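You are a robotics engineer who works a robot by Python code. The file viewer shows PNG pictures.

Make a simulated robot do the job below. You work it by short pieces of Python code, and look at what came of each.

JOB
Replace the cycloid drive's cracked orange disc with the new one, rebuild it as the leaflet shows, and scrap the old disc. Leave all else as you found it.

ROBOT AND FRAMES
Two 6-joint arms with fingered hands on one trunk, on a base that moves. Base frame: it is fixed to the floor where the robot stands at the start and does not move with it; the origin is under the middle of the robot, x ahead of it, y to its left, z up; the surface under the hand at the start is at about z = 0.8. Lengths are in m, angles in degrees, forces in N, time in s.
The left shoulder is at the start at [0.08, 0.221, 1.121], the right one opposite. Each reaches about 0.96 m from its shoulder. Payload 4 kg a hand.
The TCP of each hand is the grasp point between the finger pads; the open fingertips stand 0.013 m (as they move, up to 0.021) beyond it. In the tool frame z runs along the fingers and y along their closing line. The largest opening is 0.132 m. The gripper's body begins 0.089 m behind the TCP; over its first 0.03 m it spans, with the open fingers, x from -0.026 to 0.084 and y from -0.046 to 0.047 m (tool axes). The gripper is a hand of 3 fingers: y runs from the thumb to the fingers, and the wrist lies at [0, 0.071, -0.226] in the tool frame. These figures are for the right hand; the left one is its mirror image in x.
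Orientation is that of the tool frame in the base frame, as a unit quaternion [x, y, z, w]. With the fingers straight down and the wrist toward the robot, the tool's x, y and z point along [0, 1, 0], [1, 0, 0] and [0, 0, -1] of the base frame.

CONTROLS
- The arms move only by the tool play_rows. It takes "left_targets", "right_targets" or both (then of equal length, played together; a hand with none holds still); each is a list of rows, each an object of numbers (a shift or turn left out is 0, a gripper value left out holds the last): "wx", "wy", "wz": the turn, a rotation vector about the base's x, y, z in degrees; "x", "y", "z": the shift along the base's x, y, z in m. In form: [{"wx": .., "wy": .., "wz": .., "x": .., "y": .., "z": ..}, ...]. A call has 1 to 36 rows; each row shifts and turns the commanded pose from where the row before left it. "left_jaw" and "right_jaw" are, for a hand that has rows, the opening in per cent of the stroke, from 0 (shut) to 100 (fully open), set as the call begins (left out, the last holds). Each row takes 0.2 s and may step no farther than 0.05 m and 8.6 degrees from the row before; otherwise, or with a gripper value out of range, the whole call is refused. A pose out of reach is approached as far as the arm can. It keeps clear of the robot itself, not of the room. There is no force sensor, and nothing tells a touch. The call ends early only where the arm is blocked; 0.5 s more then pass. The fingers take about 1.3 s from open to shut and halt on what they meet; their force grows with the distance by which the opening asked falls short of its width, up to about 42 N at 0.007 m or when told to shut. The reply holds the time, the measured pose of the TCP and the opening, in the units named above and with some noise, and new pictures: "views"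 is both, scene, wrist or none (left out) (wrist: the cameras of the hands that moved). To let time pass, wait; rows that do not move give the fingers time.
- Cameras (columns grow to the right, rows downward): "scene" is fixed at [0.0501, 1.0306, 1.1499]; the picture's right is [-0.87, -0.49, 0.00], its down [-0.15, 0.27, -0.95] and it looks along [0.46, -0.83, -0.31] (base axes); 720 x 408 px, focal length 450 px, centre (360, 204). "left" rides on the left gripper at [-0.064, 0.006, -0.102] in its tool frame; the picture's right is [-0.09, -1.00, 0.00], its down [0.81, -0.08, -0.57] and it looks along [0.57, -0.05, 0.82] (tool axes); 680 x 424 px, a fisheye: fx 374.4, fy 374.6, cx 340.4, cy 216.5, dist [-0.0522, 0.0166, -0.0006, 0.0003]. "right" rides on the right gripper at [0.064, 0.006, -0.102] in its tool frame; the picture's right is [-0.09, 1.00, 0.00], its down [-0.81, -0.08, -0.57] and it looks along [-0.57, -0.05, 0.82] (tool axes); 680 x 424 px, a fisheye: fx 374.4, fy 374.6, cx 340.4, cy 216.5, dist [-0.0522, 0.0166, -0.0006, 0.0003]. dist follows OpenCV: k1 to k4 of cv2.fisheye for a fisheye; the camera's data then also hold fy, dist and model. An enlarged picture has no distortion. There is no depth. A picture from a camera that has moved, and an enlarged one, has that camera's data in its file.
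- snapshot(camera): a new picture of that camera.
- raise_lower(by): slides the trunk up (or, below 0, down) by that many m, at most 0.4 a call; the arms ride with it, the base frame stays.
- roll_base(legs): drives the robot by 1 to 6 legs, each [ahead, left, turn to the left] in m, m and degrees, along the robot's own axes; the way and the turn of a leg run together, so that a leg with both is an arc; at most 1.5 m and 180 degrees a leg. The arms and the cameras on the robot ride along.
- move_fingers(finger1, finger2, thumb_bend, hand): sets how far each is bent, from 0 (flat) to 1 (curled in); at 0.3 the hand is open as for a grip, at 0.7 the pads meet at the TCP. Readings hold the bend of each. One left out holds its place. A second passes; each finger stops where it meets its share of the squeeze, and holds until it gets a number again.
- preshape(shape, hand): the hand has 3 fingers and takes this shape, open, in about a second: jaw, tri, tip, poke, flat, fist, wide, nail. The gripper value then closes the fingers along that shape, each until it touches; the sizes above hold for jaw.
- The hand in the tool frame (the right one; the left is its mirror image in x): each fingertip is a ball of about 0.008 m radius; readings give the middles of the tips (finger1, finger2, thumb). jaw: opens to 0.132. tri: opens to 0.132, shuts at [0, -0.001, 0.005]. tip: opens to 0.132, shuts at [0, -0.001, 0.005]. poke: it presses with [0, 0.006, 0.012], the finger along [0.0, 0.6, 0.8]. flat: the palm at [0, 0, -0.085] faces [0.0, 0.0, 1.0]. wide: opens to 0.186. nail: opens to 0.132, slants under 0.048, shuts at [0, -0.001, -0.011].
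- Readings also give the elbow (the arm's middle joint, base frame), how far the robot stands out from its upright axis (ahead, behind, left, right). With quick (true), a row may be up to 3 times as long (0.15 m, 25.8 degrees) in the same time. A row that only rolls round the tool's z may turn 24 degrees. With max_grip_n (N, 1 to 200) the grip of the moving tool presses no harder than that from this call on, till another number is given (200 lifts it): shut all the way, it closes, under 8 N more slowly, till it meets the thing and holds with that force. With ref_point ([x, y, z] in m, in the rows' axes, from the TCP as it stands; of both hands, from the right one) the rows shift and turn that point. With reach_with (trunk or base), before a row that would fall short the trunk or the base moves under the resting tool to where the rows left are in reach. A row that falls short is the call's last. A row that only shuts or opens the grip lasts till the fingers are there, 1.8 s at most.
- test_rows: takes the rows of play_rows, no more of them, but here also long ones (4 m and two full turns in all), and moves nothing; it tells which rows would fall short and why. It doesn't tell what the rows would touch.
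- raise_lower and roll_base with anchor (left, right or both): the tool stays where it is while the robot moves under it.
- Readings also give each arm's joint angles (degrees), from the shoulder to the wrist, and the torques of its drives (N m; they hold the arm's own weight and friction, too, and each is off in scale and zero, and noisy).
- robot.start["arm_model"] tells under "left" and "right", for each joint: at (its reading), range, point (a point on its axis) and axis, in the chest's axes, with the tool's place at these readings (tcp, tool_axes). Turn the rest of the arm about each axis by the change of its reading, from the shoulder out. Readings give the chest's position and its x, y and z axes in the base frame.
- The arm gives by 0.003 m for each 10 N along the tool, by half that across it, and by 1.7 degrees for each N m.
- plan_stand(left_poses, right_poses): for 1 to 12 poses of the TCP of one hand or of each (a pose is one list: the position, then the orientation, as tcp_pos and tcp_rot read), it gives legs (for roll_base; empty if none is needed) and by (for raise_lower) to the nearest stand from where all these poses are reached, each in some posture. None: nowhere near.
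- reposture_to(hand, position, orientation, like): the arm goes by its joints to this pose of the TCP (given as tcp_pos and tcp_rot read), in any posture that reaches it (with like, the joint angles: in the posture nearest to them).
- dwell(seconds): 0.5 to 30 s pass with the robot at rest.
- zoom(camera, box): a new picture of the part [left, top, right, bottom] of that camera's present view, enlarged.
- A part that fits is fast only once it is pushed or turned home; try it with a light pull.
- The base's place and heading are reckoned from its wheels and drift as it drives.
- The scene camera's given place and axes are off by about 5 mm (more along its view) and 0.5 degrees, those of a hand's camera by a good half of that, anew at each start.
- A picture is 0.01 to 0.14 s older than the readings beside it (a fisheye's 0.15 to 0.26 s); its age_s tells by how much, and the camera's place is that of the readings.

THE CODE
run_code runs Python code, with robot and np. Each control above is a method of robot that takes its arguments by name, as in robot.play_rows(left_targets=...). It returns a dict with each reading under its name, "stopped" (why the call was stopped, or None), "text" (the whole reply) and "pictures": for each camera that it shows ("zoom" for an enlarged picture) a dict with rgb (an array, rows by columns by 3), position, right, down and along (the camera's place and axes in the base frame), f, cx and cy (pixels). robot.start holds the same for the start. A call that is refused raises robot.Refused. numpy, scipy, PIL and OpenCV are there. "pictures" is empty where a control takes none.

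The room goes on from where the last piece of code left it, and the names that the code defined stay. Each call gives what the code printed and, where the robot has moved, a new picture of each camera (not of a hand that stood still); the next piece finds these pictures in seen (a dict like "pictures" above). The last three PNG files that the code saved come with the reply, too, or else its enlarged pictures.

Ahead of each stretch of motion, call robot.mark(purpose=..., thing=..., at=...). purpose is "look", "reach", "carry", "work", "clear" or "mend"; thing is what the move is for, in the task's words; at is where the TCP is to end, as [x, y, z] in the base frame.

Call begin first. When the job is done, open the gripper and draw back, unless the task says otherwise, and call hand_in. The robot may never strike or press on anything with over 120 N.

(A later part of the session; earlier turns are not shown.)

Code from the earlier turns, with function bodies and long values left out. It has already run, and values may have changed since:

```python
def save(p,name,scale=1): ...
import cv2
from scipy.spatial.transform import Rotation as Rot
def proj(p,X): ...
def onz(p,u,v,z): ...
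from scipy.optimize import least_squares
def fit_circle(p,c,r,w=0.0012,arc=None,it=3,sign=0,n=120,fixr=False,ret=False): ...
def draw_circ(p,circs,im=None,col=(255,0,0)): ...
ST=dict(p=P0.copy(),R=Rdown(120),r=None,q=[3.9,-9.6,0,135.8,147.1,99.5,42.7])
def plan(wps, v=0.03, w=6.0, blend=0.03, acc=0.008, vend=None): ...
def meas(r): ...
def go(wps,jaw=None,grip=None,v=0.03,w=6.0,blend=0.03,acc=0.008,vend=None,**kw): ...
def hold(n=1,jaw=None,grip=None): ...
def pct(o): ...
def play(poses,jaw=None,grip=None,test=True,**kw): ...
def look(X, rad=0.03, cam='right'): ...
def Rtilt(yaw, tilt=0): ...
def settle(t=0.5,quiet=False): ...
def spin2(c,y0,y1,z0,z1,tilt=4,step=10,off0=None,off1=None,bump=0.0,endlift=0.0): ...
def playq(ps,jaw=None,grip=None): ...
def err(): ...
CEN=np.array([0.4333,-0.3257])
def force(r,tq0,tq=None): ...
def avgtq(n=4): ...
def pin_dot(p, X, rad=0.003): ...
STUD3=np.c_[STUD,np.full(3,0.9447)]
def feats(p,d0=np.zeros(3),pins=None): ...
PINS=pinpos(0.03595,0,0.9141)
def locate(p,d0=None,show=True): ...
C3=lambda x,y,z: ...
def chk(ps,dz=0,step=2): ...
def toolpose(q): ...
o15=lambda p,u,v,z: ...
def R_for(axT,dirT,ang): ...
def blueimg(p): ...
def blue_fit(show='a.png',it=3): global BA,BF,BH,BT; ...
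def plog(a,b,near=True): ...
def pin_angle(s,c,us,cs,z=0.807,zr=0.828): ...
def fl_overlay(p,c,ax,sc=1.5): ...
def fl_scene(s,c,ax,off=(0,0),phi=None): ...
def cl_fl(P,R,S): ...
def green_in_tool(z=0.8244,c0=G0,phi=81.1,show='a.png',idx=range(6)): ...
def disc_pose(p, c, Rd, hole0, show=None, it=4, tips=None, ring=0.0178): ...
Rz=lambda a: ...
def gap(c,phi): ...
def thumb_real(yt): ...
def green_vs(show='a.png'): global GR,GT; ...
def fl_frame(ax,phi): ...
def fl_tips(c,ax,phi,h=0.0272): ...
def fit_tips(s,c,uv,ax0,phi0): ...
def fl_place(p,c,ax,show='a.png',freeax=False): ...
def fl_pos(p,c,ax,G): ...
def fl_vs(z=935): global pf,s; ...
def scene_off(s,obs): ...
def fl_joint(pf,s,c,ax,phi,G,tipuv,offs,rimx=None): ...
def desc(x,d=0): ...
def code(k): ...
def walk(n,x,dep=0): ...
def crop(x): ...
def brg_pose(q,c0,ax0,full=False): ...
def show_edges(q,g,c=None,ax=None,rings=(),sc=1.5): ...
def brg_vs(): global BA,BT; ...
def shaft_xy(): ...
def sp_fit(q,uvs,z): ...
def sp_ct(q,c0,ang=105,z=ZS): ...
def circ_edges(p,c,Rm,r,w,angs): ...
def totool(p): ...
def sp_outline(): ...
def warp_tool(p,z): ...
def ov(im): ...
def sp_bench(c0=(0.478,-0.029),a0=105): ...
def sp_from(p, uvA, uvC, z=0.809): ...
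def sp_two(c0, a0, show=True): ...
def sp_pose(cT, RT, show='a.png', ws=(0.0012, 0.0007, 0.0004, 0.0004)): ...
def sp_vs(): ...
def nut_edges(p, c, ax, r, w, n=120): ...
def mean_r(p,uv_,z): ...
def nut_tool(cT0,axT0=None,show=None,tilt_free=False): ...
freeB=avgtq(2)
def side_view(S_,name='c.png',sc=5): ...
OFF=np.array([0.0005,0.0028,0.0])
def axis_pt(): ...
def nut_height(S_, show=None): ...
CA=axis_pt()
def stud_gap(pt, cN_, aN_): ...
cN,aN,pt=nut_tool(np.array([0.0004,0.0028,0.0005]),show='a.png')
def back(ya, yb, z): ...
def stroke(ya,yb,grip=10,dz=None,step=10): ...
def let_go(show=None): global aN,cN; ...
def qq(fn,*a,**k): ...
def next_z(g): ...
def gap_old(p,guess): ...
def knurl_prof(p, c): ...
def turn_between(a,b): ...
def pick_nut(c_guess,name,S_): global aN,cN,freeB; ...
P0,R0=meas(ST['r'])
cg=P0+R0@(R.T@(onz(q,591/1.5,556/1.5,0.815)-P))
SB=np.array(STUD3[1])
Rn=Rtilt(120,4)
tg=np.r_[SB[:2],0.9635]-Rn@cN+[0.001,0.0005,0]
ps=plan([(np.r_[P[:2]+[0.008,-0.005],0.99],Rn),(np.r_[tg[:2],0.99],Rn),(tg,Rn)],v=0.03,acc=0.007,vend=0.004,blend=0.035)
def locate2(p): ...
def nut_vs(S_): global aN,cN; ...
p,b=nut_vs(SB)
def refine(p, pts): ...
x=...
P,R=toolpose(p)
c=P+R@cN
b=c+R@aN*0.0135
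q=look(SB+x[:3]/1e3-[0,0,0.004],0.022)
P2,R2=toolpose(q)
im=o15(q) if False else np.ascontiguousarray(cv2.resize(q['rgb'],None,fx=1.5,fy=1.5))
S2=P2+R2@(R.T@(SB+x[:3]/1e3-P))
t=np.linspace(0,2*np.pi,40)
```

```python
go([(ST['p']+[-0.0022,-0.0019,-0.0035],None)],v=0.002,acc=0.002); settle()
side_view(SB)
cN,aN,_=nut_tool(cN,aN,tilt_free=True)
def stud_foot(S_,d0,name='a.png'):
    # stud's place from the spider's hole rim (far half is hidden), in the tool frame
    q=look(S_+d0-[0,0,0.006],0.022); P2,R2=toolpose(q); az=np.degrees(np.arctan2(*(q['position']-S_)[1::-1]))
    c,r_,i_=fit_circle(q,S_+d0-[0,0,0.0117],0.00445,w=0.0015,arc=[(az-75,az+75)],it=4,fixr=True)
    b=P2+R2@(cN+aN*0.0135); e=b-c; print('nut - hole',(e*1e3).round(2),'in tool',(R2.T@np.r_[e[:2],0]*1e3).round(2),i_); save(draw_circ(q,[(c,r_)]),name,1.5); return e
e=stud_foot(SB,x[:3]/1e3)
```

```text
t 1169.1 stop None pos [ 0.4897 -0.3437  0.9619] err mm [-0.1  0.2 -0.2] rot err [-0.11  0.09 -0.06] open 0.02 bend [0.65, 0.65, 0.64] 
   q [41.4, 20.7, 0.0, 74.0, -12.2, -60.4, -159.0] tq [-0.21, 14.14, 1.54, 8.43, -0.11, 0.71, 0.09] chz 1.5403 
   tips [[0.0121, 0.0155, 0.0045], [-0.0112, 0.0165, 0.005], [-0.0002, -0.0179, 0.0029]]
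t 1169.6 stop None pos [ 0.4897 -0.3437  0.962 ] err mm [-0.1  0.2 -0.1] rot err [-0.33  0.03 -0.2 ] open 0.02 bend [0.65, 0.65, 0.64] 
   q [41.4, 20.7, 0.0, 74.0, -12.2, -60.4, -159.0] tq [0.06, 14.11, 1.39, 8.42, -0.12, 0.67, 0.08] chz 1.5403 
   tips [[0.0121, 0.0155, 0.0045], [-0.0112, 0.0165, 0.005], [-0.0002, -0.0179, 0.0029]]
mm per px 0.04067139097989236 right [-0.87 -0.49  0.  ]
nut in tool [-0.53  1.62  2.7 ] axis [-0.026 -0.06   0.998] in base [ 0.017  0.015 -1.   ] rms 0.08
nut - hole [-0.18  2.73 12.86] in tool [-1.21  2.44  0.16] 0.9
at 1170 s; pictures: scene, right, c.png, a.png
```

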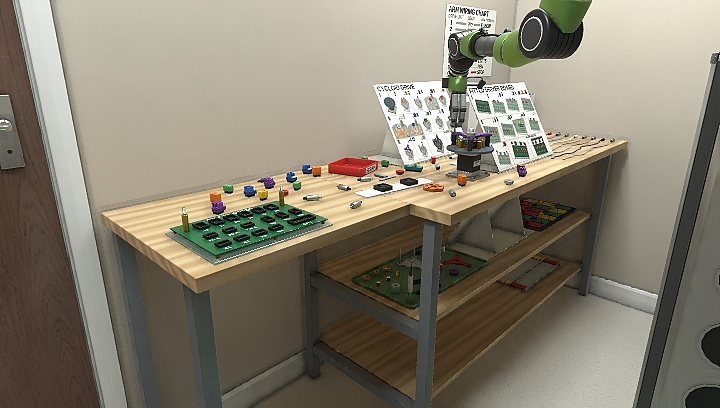

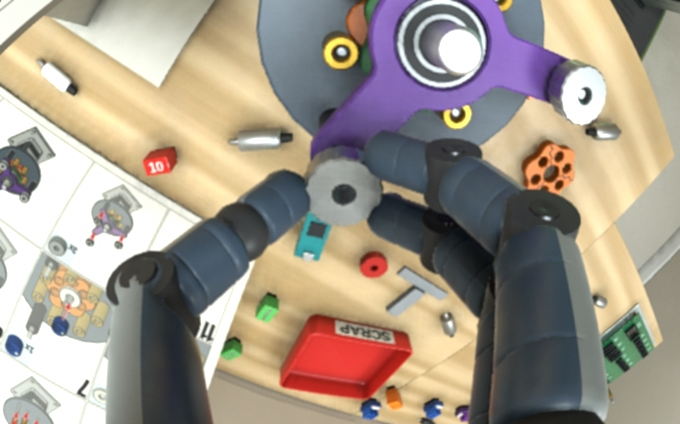

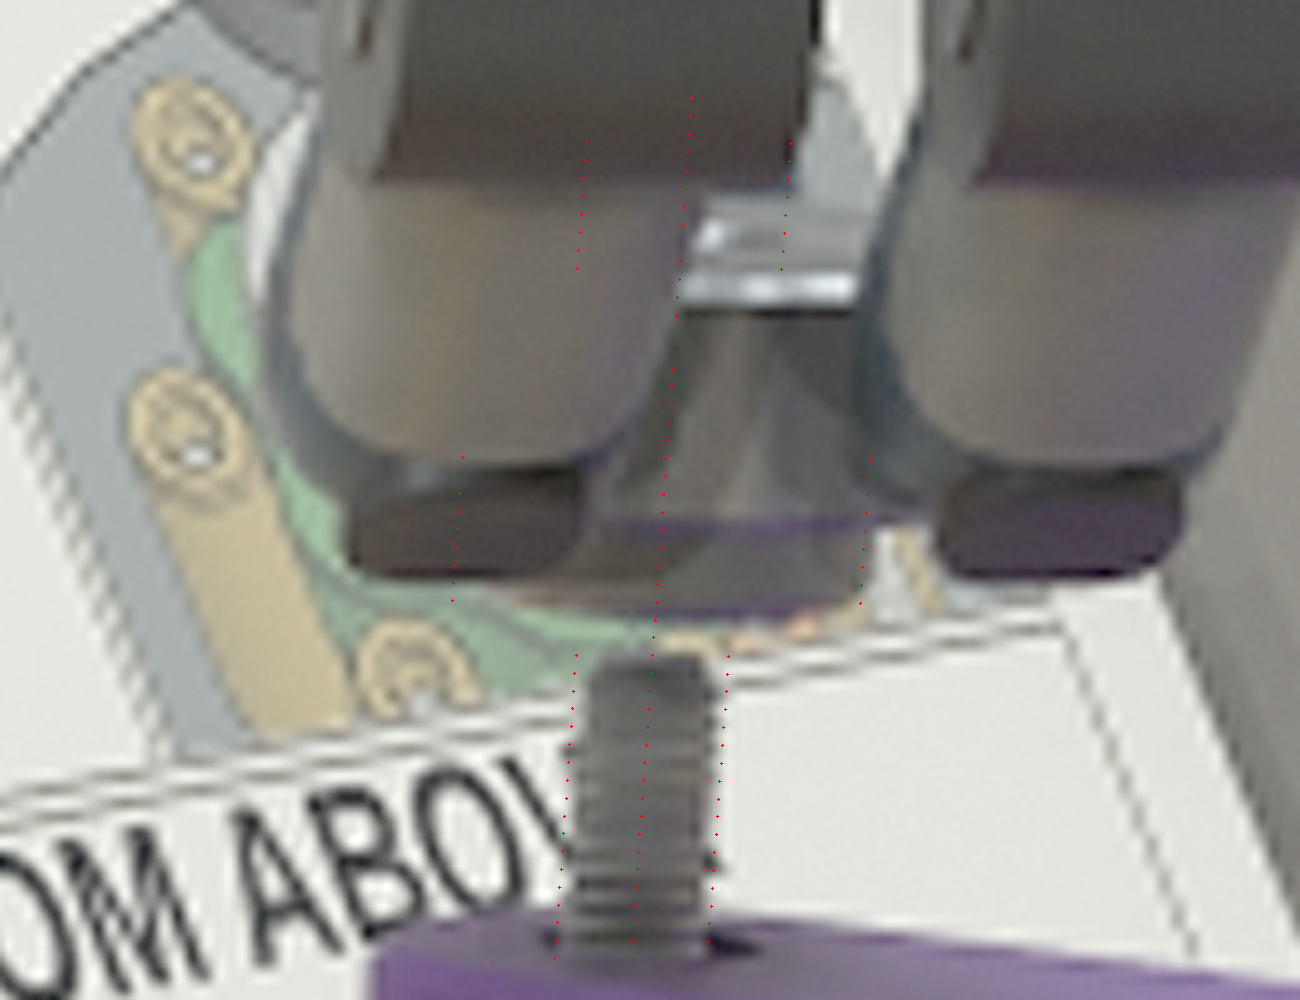

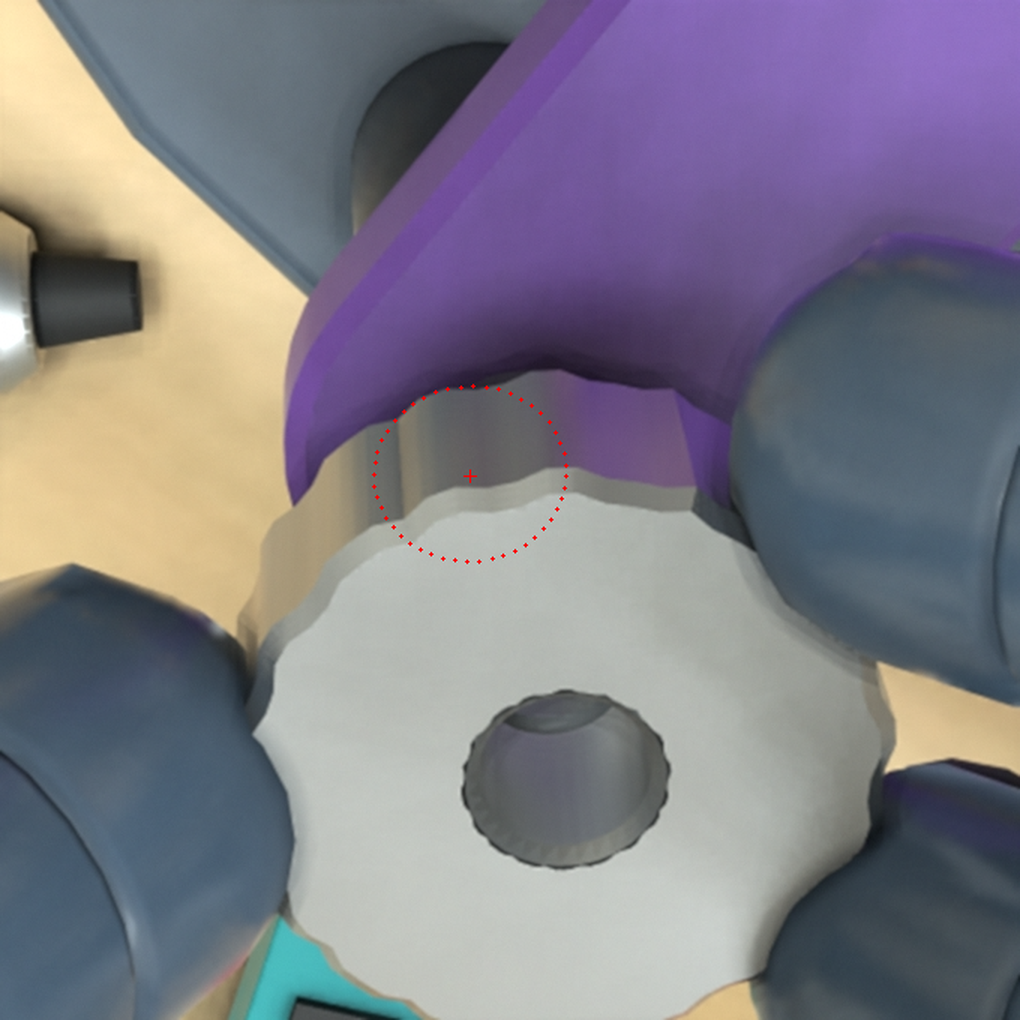

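```python
def relocate(feat,d0):
    p=look(C3(0,0,930),0.07); pts=[]
    for X,r_ in feat:
        u,v=proj(p,np.array(X)+d0)[0]
        if 10<u<670 and 10<v<670:
            if r_<0.0018:
                rr=pin_dot(p,np.array(X)+d0)
                if rr is None: continue
                u,v=rr[0]
            pts.append((X,(u*1.5,v*1.5),r_))
    x=refine(p,pts); P,R=toolpose(p); return p,x[:3]/1e3,P,R
p,dB,P,R=relocate([(PINS[6],0.0013),(PINS[5],0.0013),(PINS[3],0.0013),(PINS[1],0.0013),(STUD3[0],0.002)],x[:3]/1e3)
b=P+R@(np.array([-0.0003,0.0016,0.0023])+aN*0.0135); e=b-SB-dB; print((e*1e3).round(2),(R.T@np.r_[e[:2],0]*1e3).round(2))
```

```text
1.51 0.88 | 1.64 0.78 | 1.72 0.73 | 1.73 0.79 | 2.05 1.0 | d [-1.21 -0.31  1.03  0.21] rms 0.12
[0.7  0.78 1.41] [-0.99  0.32  0.02]
at 1170 s; pictures: 2738_zoom.png
```

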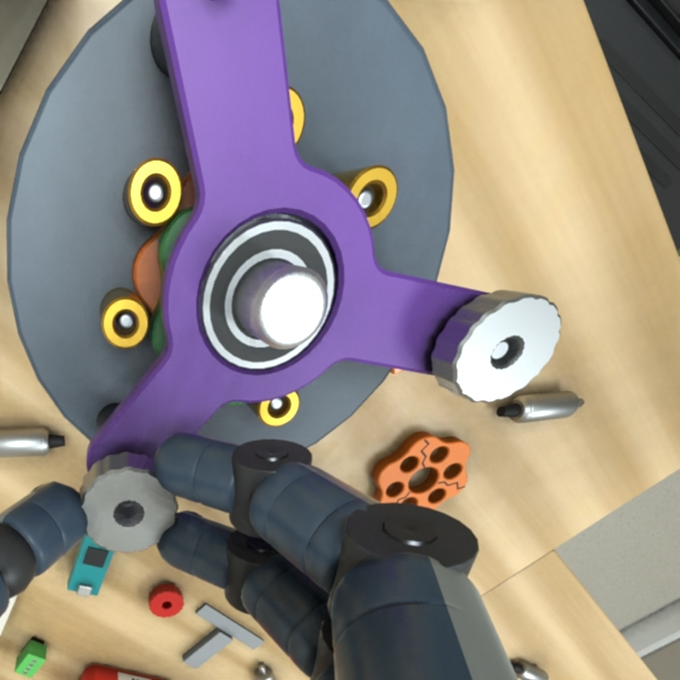

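```python
freeD=avgtq(2)
go([(ST['p']+[0,0,-0.0108],None)],v=0.0025,acc=0.0015); settle(); print(force(ST['r'],freeD))
cN,aN,pt=nut_tool(cN,aN,tilt_free=True,show='a.png'); g=stud_gap(pt,cN,aN); print(g)
side_view(SB)
```

```text
t 1171.9 stop None pos [ 0.49   -0.3428  0.9531] err mm [0.2 1.1 1.8] rot err [-0.33  0.03 -0.2 ] open 0.02 bend [0.65, 0.65, 0.64] 
   q [41.3, 20.8, 0.0, 72.2, -12.5, -58.7, -158.5] tq [-0.41, 13.37, 1.64, 8.21, -0.05, 0.62, 0.2] chz 1.5403 
   tips [[0.0121, 0.0155, 0.0045], [-0.0112, 0.0165, 0.005], [-0.0002, -0.0179, 0.0029]]
t 1172.4 stop None pos [ 0.49   -0.3427  0.953 ] err mm [0.2 1.2 1.7] rot err [-0.33  0.03 -0.2 ] open 0.02 bend [0.65, 0.66, 0.64] 
   q [41.3, 20.8, 0.0, 72.2, -12.5, -58.7, -158.5] tq [-0.55, 13.56, 1.46, 8.11, 0.14, 0.44, 0.11] chz 1.5403 
   tips [[0.0121, 0.0155, 0.0045], [-0.0112, 0.0165, 0.005], [-0.0002, -0.0179, 0.0029]]
(array([-0.1, -1.2,  0.3]), array([-0.04,  0.08, -0.04,  0.04,  0.01, -0.04]))
nut in tool [0.26 1.65 1.48] axis [-0.01  -0.075  0.997] in base [ 0.011 -0.006 -1.   ] rms 0.08
(6.75, 27.8)
mm per px 0.04067139097989236 right [-0.87 -0.49  0.  ]
at 1172 s; pictures: scene, right, a.png, c.png
```

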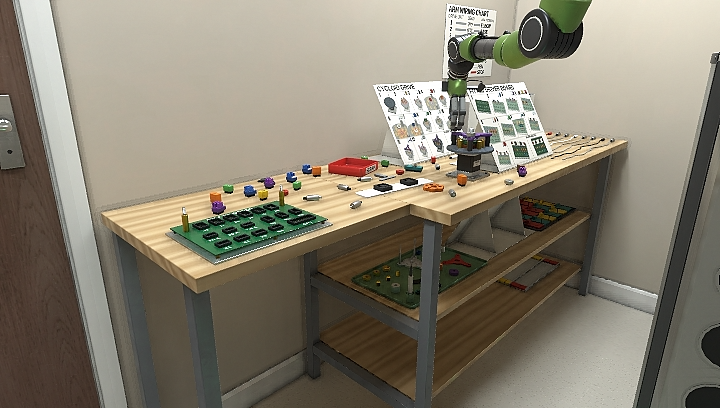

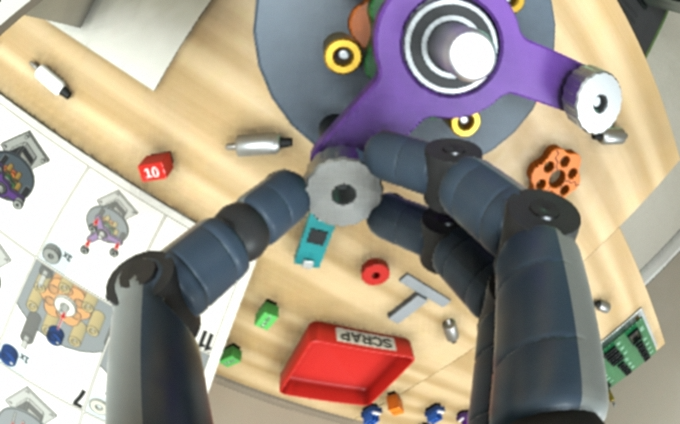

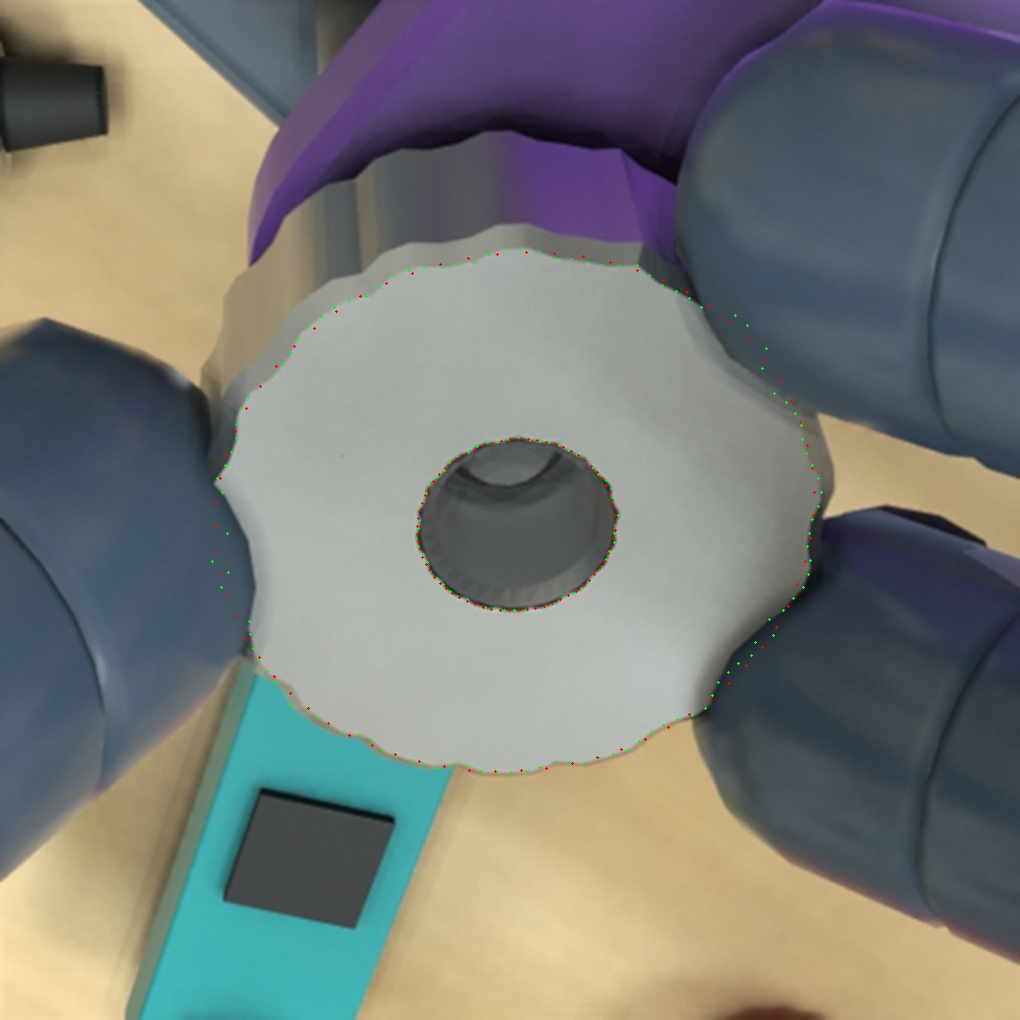

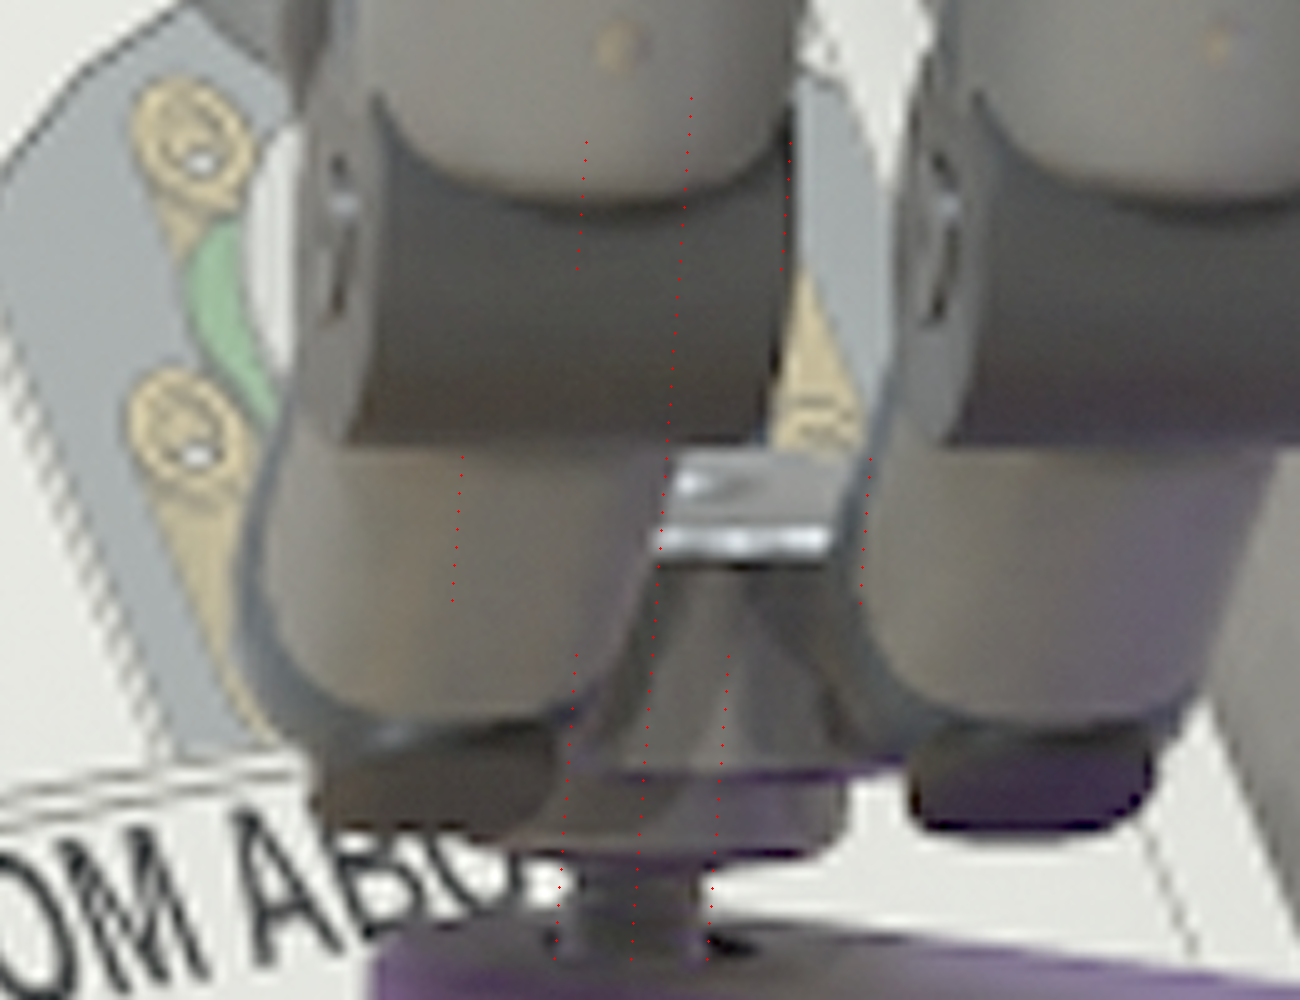

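```python
KP=[]
def let_go(show=None):
    global cN,aN
    hold(1,jaw=pct(0.034)); settle(quiet=True)
    cN,aN,pt=nut_tool(np.array([0.0005,0.0028,max(0,min(0.002,cN[2]))]),show=show); P0,R0=meas(ST['r']); e=R0@(cN-OFF); g=stud_gap(pt,cN,aN)
    pw=dict(pt); pw['position']=P0+R0@pt['position']
    for k in ('right','down','along'): pw[k]=R0@pt[k]
    KP.append(knurl_prof(pw,P0+R0@cN))
    print('>>> gap',g,'nut - axis',(e*1e3).round(1),'turned cw',[((360-k)%360,c_) for k,c_ in turn_between(KP[-2],KP[-1])[:2]] if len(KP)>1 else None); return e,g[0]
def first_stroke(ya,yb,press=0.0014):
    global CA
    O1=np.array([0.0003,(cN[1]+OFF[1])/2,0]); CA=ST['p']+ST['R']@np.array([0.0003,cN[1],0])
    ps=spin2(CA,ya,yb,0,0,off0=np.array([0.0003,cN[1],0]),off1=O1); n=len(ps)
    ps=[(P+[0,0,CA[2]-press*min(1,(i+1)/3)-0.0009*(i+1)/n],R) for i,(P,R) in enumerate(ps)]
    playq(ps); r=ST['r']; print('>>> t',r['clock'],'open',r['right_opening'],'tq',r['right_joint torques'],'err',(err()*1e3).round(1))
    CA=axis_pt()
robot.mark(purpose='work',thing='second nut: screw on',at=[float(SB[0]),float(SB[1]),0.948])
qq(first_stroke,120,-207); e,g=qq(let_go,'a.png')
side_view(SB)
```

```text
>>> t 1179.8 open 0.0194 tq [-0.21, 14.28, 1.52, 8.9, 0.1, 0.86, 0.07] err [-1.2  1.5  3.5]
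>>> gap (5.8, 32.0) nut - axis [ 0.5 -0.1 -1.3] turned cw None
mm per px 0.04067139097989236 right [-0.87 -0.49  0.  ]
at 1182 s; pictures: scene, right, a.png, c.png
```

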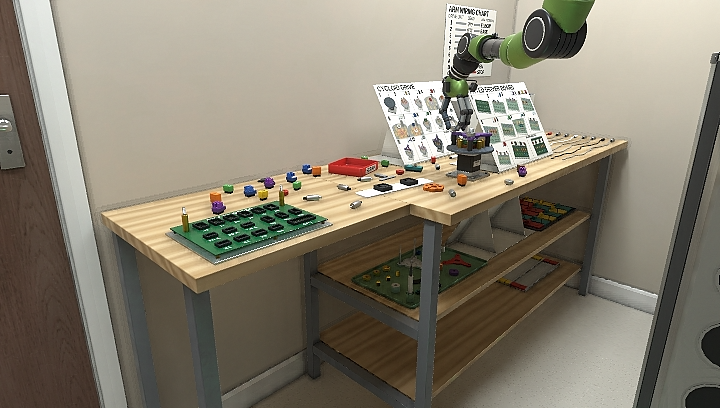

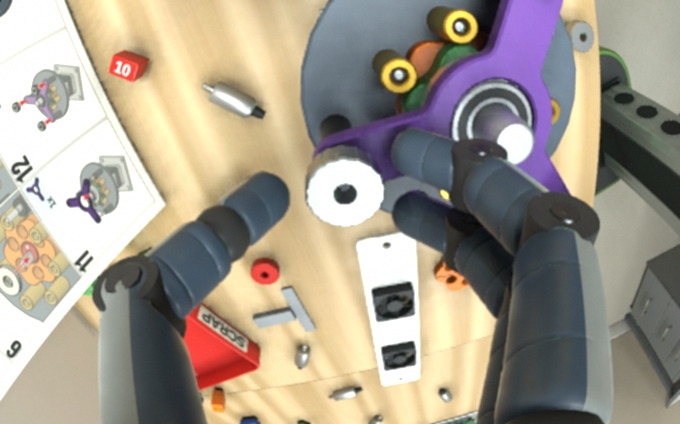

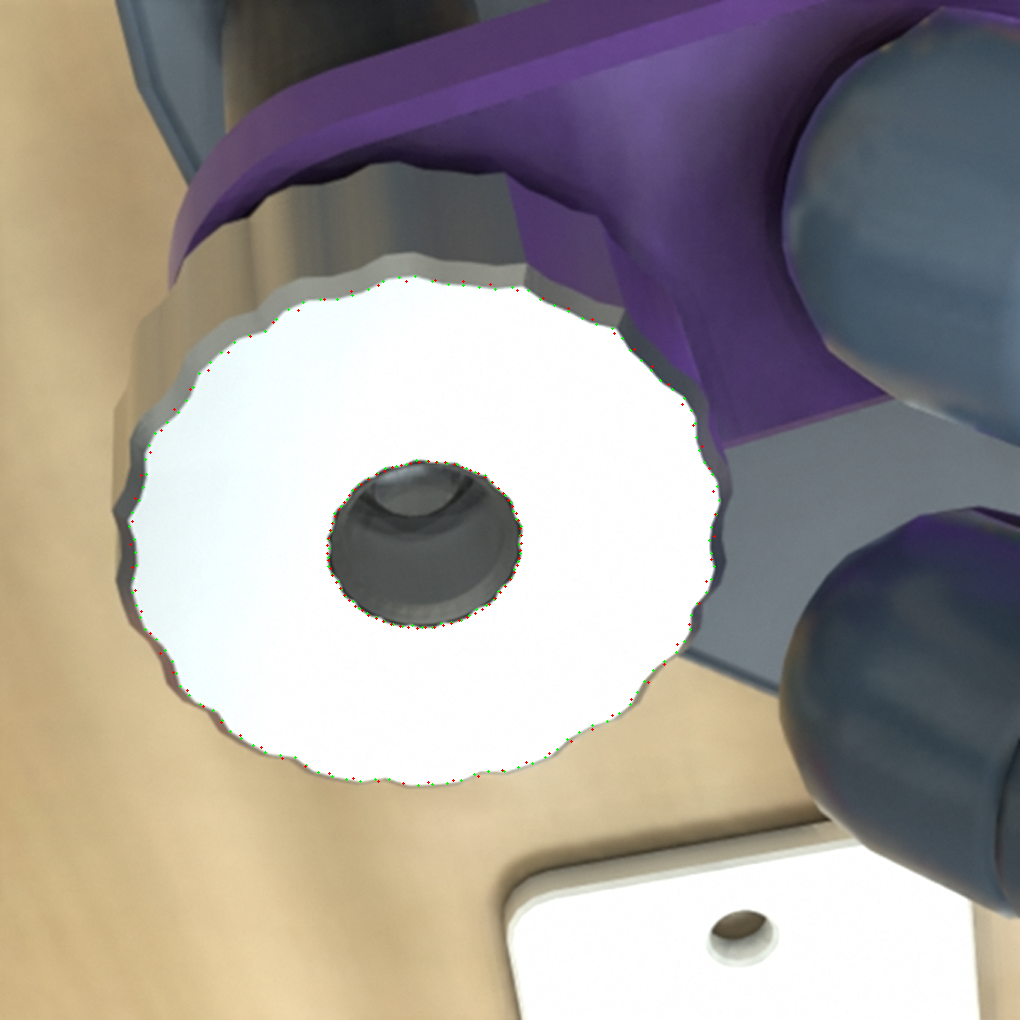

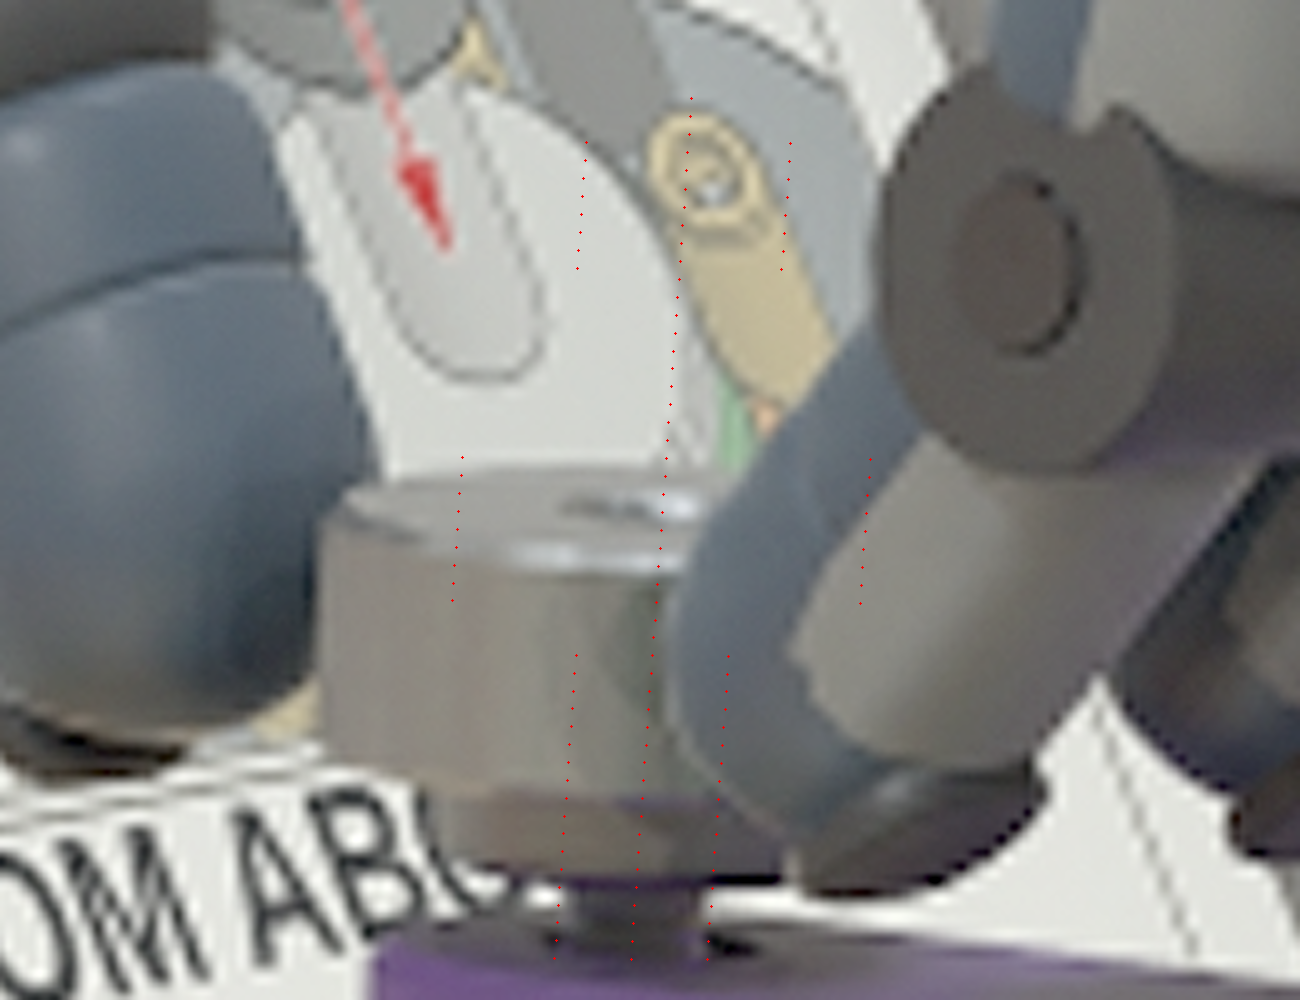

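```python
def run_strokes(ya,yb,n):
    global e,g
    for k in range(n):
        g0=g; CA[:2]+=0.5*e[:2]
        qq(back,yb,ya,next_z(g)); qq(stroke,ya,yb,dz=0.0007 if g>4.5 else 0.0003); e,g=qq(let_go,'a.png')
        if not 0.6<g0-g<1.2 or np.abs(e[:2]).max()>0.003: print('check'); break
run_strokes(120,-207,3)
side_view(SB)
```

```text
>>> t 1195.4 open 0.019 tq [-0.6, 16.53, 1.48, 9.31, 0.25, 1.43, 0.17] err [0.4 0.7 2.7]
>>> gap (4.9, 31.4) nut - axis [-0.7  0.  -0.8] turned cw [(323, 0.99), (343, 0.65)]
>>> t 1211.2 open 0.0188 tq [-0.87, 15.56, 1.35, 8.42, 0.5, 0.93, 0.25] err [ 0.8 -0.2  5.5]
>>> gap (3.95, 38.7) nut - axis [ 0.1 -0.1 -1.9] turned cw [(322, 0.99), (222, 0.65)]
>>> t 1227.0 open 0.0165 tq [-0.37, 14.82, 1.29, 9.1, 0.14, 1.07, 0.04] err [1.1 0.6 4.7]
>>> gap (3.05, 86.9) nut - axis [-0.6 -0.  -1.1] turned cw [(313, 0.99), (333, 0.64)]
mm per px 0.04067139097989236 right [-0.87 -0.49  0.  ]
at 1229 s; pictures: scene, a.png, c.png
```

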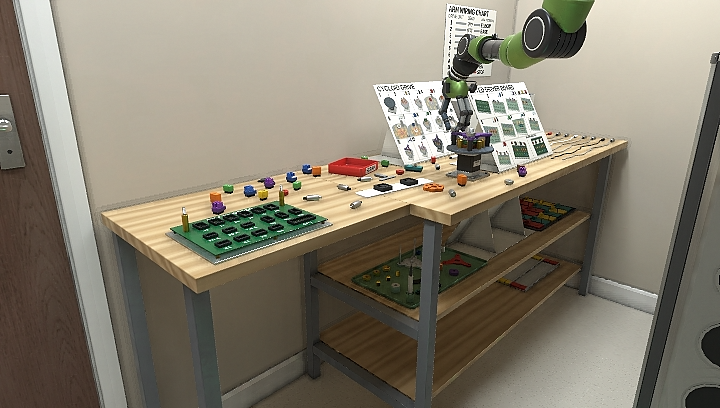

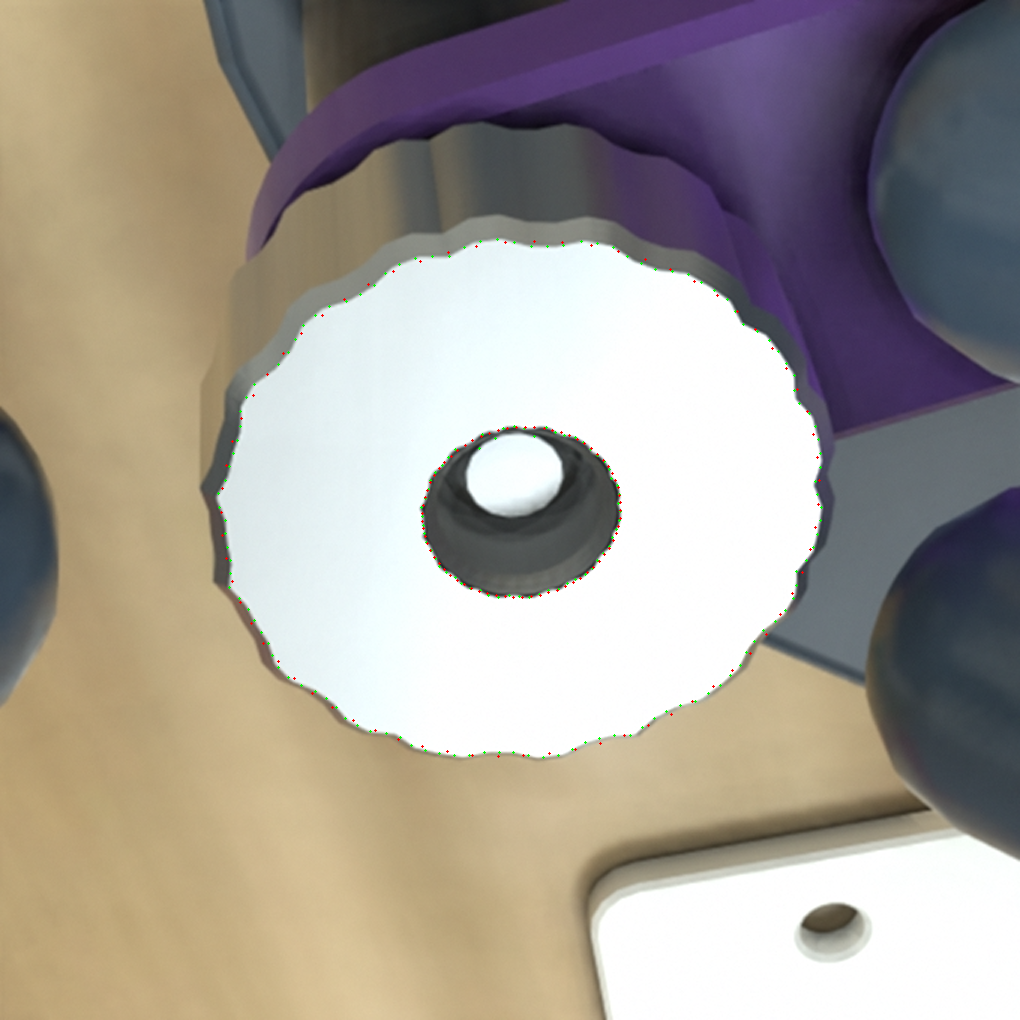

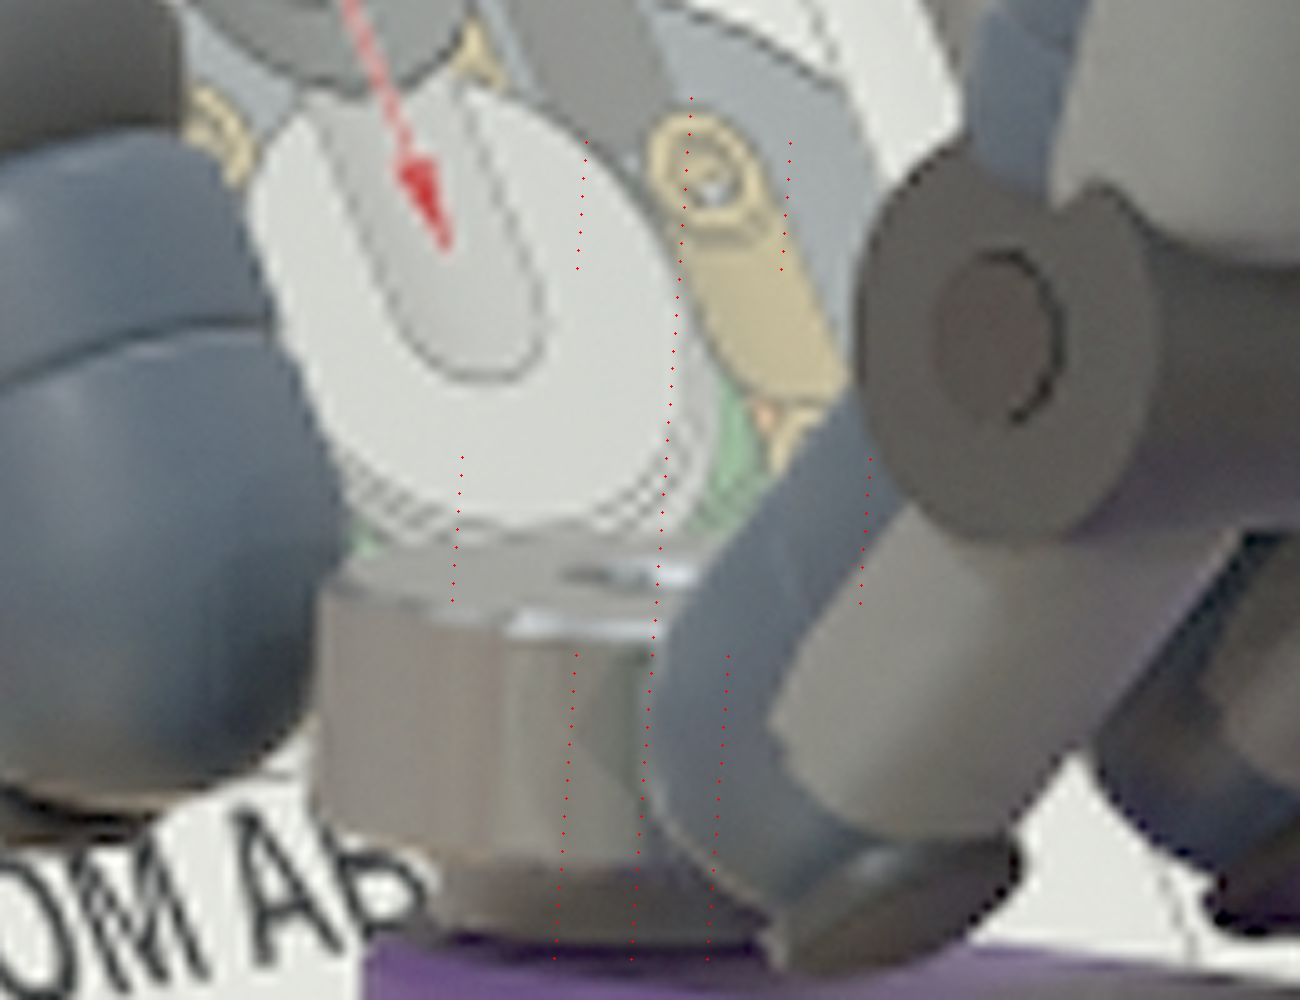

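```python
import re
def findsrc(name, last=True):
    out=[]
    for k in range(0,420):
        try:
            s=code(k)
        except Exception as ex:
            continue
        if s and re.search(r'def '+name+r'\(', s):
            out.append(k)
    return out
for n in ['first_stroke','back','stroke','let_go','next_z','run_strokes','axis_pt','qq','pick_nut','side_view','stud_gap','nut_tool','relocate','refine']:
    print(n, findsrc(n))
print(CA, e, g, len(KP))
```

```text
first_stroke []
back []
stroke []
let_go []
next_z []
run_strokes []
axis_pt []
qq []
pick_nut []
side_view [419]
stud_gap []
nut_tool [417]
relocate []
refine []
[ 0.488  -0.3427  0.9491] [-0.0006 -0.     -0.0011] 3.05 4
at 1229 s; pictures: none, as the robot has not moved
```

```python
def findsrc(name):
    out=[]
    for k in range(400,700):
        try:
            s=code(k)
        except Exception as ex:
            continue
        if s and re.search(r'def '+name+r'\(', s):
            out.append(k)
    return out
D={}
for n in ['first_stroke','back','stroke','let_go','next_z','run_strokes','axis_pt','qq','pick_nut','side_view','stud_gap','nut_tool','relocate','refine']:
    D[n]=findsrc(n)
print(D)
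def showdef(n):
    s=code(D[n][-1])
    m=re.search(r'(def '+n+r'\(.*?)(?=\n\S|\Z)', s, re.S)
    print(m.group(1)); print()
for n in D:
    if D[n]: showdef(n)
```

```text
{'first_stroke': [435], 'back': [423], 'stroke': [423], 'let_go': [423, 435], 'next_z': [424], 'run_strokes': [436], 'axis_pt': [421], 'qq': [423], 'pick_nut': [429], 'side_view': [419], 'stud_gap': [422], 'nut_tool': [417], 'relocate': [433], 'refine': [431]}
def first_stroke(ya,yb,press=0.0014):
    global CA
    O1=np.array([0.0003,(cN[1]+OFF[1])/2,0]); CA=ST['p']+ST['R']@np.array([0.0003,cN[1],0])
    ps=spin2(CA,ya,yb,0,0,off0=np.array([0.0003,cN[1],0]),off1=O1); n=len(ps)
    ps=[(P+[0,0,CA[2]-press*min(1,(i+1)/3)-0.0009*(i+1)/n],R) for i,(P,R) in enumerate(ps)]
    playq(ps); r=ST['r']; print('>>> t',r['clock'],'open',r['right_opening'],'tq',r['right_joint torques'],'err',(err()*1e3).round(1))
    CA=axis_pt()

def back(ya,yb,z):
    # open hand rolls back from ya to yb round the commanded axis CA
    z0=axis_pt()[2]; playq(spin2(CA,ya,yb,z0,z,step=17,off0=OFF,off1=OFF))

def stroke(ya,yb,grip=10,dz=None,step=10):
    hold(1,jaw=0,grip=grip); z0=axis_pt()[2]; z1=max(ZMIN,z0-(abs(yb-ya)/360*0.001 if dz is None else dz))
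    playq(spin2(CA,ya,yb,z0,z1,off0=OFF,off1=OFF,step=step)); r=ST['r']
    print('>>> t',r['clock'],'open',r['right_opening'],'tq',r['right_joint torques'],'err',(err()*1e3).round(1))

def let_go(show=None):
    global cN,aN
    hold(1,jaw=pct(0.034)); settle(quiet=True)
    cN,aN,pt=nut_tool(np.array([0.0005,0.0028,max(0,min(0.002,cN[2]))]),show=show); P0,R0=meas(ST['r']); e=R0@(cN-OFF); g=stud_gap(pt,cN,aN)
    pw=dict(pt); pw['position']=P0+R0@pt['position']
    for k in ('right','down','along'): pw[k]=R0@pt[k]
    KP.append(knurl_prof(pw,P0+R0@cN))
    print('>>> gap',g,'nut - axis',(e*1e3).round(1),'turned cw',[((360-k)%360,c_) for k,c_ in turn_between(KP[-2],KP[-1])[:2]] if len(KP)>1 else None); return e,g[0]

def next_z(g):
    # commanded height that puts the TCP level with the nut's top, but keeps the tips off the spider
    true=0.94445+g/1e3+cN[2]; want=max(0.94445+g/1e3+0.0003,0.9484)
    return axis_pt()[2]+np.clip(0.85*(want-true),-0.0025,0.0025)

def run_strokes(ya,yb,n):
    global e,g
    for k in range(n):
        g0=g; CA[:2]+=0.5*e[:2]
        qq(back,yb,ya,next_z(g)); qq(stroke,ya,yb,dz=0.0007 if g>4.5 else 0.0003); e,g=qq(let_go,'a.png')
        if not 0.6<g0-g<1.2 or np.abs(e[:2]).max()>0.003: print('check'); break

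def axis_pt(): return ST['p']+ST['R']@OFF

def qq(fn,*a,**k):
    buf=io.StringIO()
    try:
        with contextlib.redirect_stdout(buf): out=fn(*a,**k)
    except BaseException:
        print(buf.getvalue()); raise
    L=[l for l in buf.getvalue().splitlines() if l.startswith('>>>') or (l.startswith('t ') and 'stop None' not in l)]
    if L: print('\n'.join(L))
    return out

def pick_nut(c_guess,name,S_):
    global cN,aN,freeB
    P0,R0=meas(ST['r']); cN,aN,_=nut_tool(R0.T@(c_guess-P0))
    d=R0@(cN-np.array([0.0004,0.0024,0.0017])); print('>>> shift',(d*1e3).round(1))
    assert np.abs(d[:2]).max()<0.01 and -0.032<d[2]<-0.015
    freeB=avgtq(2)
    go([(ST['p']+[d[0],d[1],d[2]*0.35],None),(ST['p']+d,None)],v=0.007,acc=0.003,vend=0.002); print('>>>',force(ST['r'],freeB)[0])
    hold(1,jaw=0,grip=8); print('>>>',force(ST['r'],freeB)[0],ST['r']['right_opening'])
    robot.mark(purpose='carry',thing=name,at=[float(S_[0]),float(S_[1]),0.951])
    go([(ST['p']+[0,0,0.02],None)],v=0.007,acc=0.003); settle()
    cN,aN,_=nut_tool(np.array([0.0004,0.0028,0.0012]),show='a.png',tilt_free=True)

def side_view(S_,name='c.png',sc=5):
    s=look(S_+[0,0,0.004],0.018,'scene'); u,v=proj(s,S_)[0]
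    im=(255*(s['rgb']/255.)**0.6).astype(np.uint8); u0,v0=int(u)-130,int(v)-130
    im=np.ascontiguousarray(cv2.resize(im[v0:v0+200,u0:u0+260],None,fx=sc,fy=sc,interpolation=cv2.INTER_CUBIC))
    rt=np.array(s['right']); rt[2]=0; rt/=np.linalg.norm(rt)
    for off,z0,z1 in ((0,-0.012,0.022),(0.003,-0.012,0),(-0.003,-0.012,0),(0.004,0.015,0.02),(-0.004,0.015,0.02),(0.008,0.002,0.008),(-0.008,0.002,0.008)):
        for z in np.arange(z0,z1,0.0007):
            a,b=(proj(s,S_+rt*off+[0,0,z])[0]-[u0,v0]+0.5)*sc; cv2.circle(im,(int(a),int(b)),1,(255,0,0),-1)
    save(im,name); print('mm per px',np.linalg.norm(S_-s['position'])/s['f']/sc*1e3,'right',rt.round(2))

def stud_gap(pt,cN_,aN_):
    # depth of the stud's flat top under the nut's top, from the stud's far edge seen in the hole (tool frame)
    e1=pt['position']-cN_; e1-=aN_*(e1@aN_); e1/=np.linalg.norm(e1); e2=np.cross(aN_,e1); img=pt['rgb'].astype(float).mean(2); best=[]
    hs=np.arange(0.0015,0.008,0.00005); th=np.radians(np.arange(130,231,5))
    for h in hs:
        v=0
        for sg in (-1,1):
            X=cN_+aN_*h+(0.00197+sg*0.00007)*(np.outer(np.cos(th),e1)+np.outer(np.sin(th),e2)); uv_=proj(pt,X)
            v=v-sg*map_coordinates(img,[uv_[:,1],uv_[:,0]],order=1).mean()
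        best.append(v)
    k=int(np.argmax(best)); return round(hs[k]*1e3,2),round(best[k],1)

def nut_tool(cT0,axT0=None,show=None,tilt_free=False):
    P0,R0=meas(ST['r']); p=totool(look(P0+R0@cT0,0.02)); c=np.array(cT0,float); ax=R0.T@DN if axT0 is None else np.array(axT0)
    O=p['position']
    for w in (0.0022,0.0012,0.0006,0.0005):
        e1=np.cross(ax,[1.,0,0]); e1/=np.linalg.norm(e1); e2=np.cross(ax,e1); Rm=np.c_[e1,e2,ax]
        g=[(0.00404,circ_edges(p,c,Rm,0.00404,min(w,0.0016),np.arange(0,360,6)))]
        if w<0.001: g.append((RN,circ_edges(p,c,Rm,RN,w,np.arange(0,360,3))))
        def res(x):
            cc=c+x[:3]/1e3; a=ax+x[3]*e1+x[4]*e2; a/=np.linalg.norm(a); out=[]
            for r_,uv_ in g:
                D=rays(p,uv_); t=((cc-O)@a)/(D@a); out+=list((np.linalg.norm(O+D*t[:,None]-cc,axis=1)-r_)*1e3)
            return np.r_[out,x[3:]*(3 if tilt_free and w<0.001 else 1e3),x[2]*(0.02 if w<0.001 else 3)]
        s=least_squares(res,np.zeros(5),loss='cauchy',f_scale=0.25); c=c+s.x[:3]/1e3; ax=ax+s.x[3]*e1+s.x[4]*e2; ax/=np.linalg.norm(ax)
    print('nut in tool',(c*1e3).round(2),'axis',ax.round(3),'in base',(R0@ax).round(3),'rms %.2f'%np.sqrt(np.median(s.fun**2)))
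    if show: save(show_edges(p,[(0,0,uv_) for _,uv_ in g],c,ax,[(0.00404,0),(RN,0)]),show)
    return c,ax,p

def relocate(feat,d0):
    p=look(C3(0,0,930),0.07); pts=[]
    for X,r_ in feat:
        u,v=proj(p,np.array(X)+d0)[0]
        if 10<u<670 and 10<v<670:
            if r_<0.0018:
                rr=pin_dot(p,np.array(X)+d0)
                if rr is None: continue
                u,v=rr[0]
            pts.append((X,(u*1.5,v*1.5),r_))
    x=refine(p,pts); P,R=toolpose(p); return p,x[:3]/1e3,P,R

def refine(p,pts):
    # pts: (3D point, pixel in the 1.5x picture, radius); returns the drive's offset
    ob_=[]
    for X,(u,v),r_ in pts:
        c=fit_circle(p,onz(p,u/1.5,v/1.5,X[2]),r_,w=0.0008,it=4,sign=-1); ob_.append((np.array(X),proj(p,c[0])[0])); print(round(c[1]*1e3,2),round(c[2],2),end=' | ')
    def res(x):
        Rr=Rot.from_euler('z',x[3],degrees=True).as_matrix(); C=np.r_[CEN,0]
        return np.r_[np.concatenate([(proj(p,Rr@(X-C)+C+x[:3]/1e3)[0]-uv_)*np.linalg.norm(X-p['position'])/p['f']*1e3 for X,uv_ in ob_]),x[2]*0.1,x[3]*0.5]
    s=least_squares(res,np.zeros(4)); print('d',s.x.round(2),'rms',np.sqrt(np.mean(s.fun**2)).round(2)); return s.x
at 1229 s; pictures: none, as the robot has not moved
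```

```python
robot.mark(purpose='work',thing='second nut',at=[0.488,-0.343,0.948])
CA[:2]+=0.5*e[:2]; qq(back,-207,60,next_z(g)); qq(stroke,60,-207,grip=20,dz=0.0); e,g=qq(let_go,'a.png')
```

```text
>>> t 1240.5 open 0.0146 tq [-2.07, 14.85, 1.22, 9.21, 0.99, 0.0, 0.63] err [ 1.9 -3.   3.5]
>>> gap (2.4, 132.2) nut - axis [-0.2 -0.1 -1.5] turned cw [(236, 0.98), (256, 0.64)]
at 1243 s; pictures: scene, a.png
```

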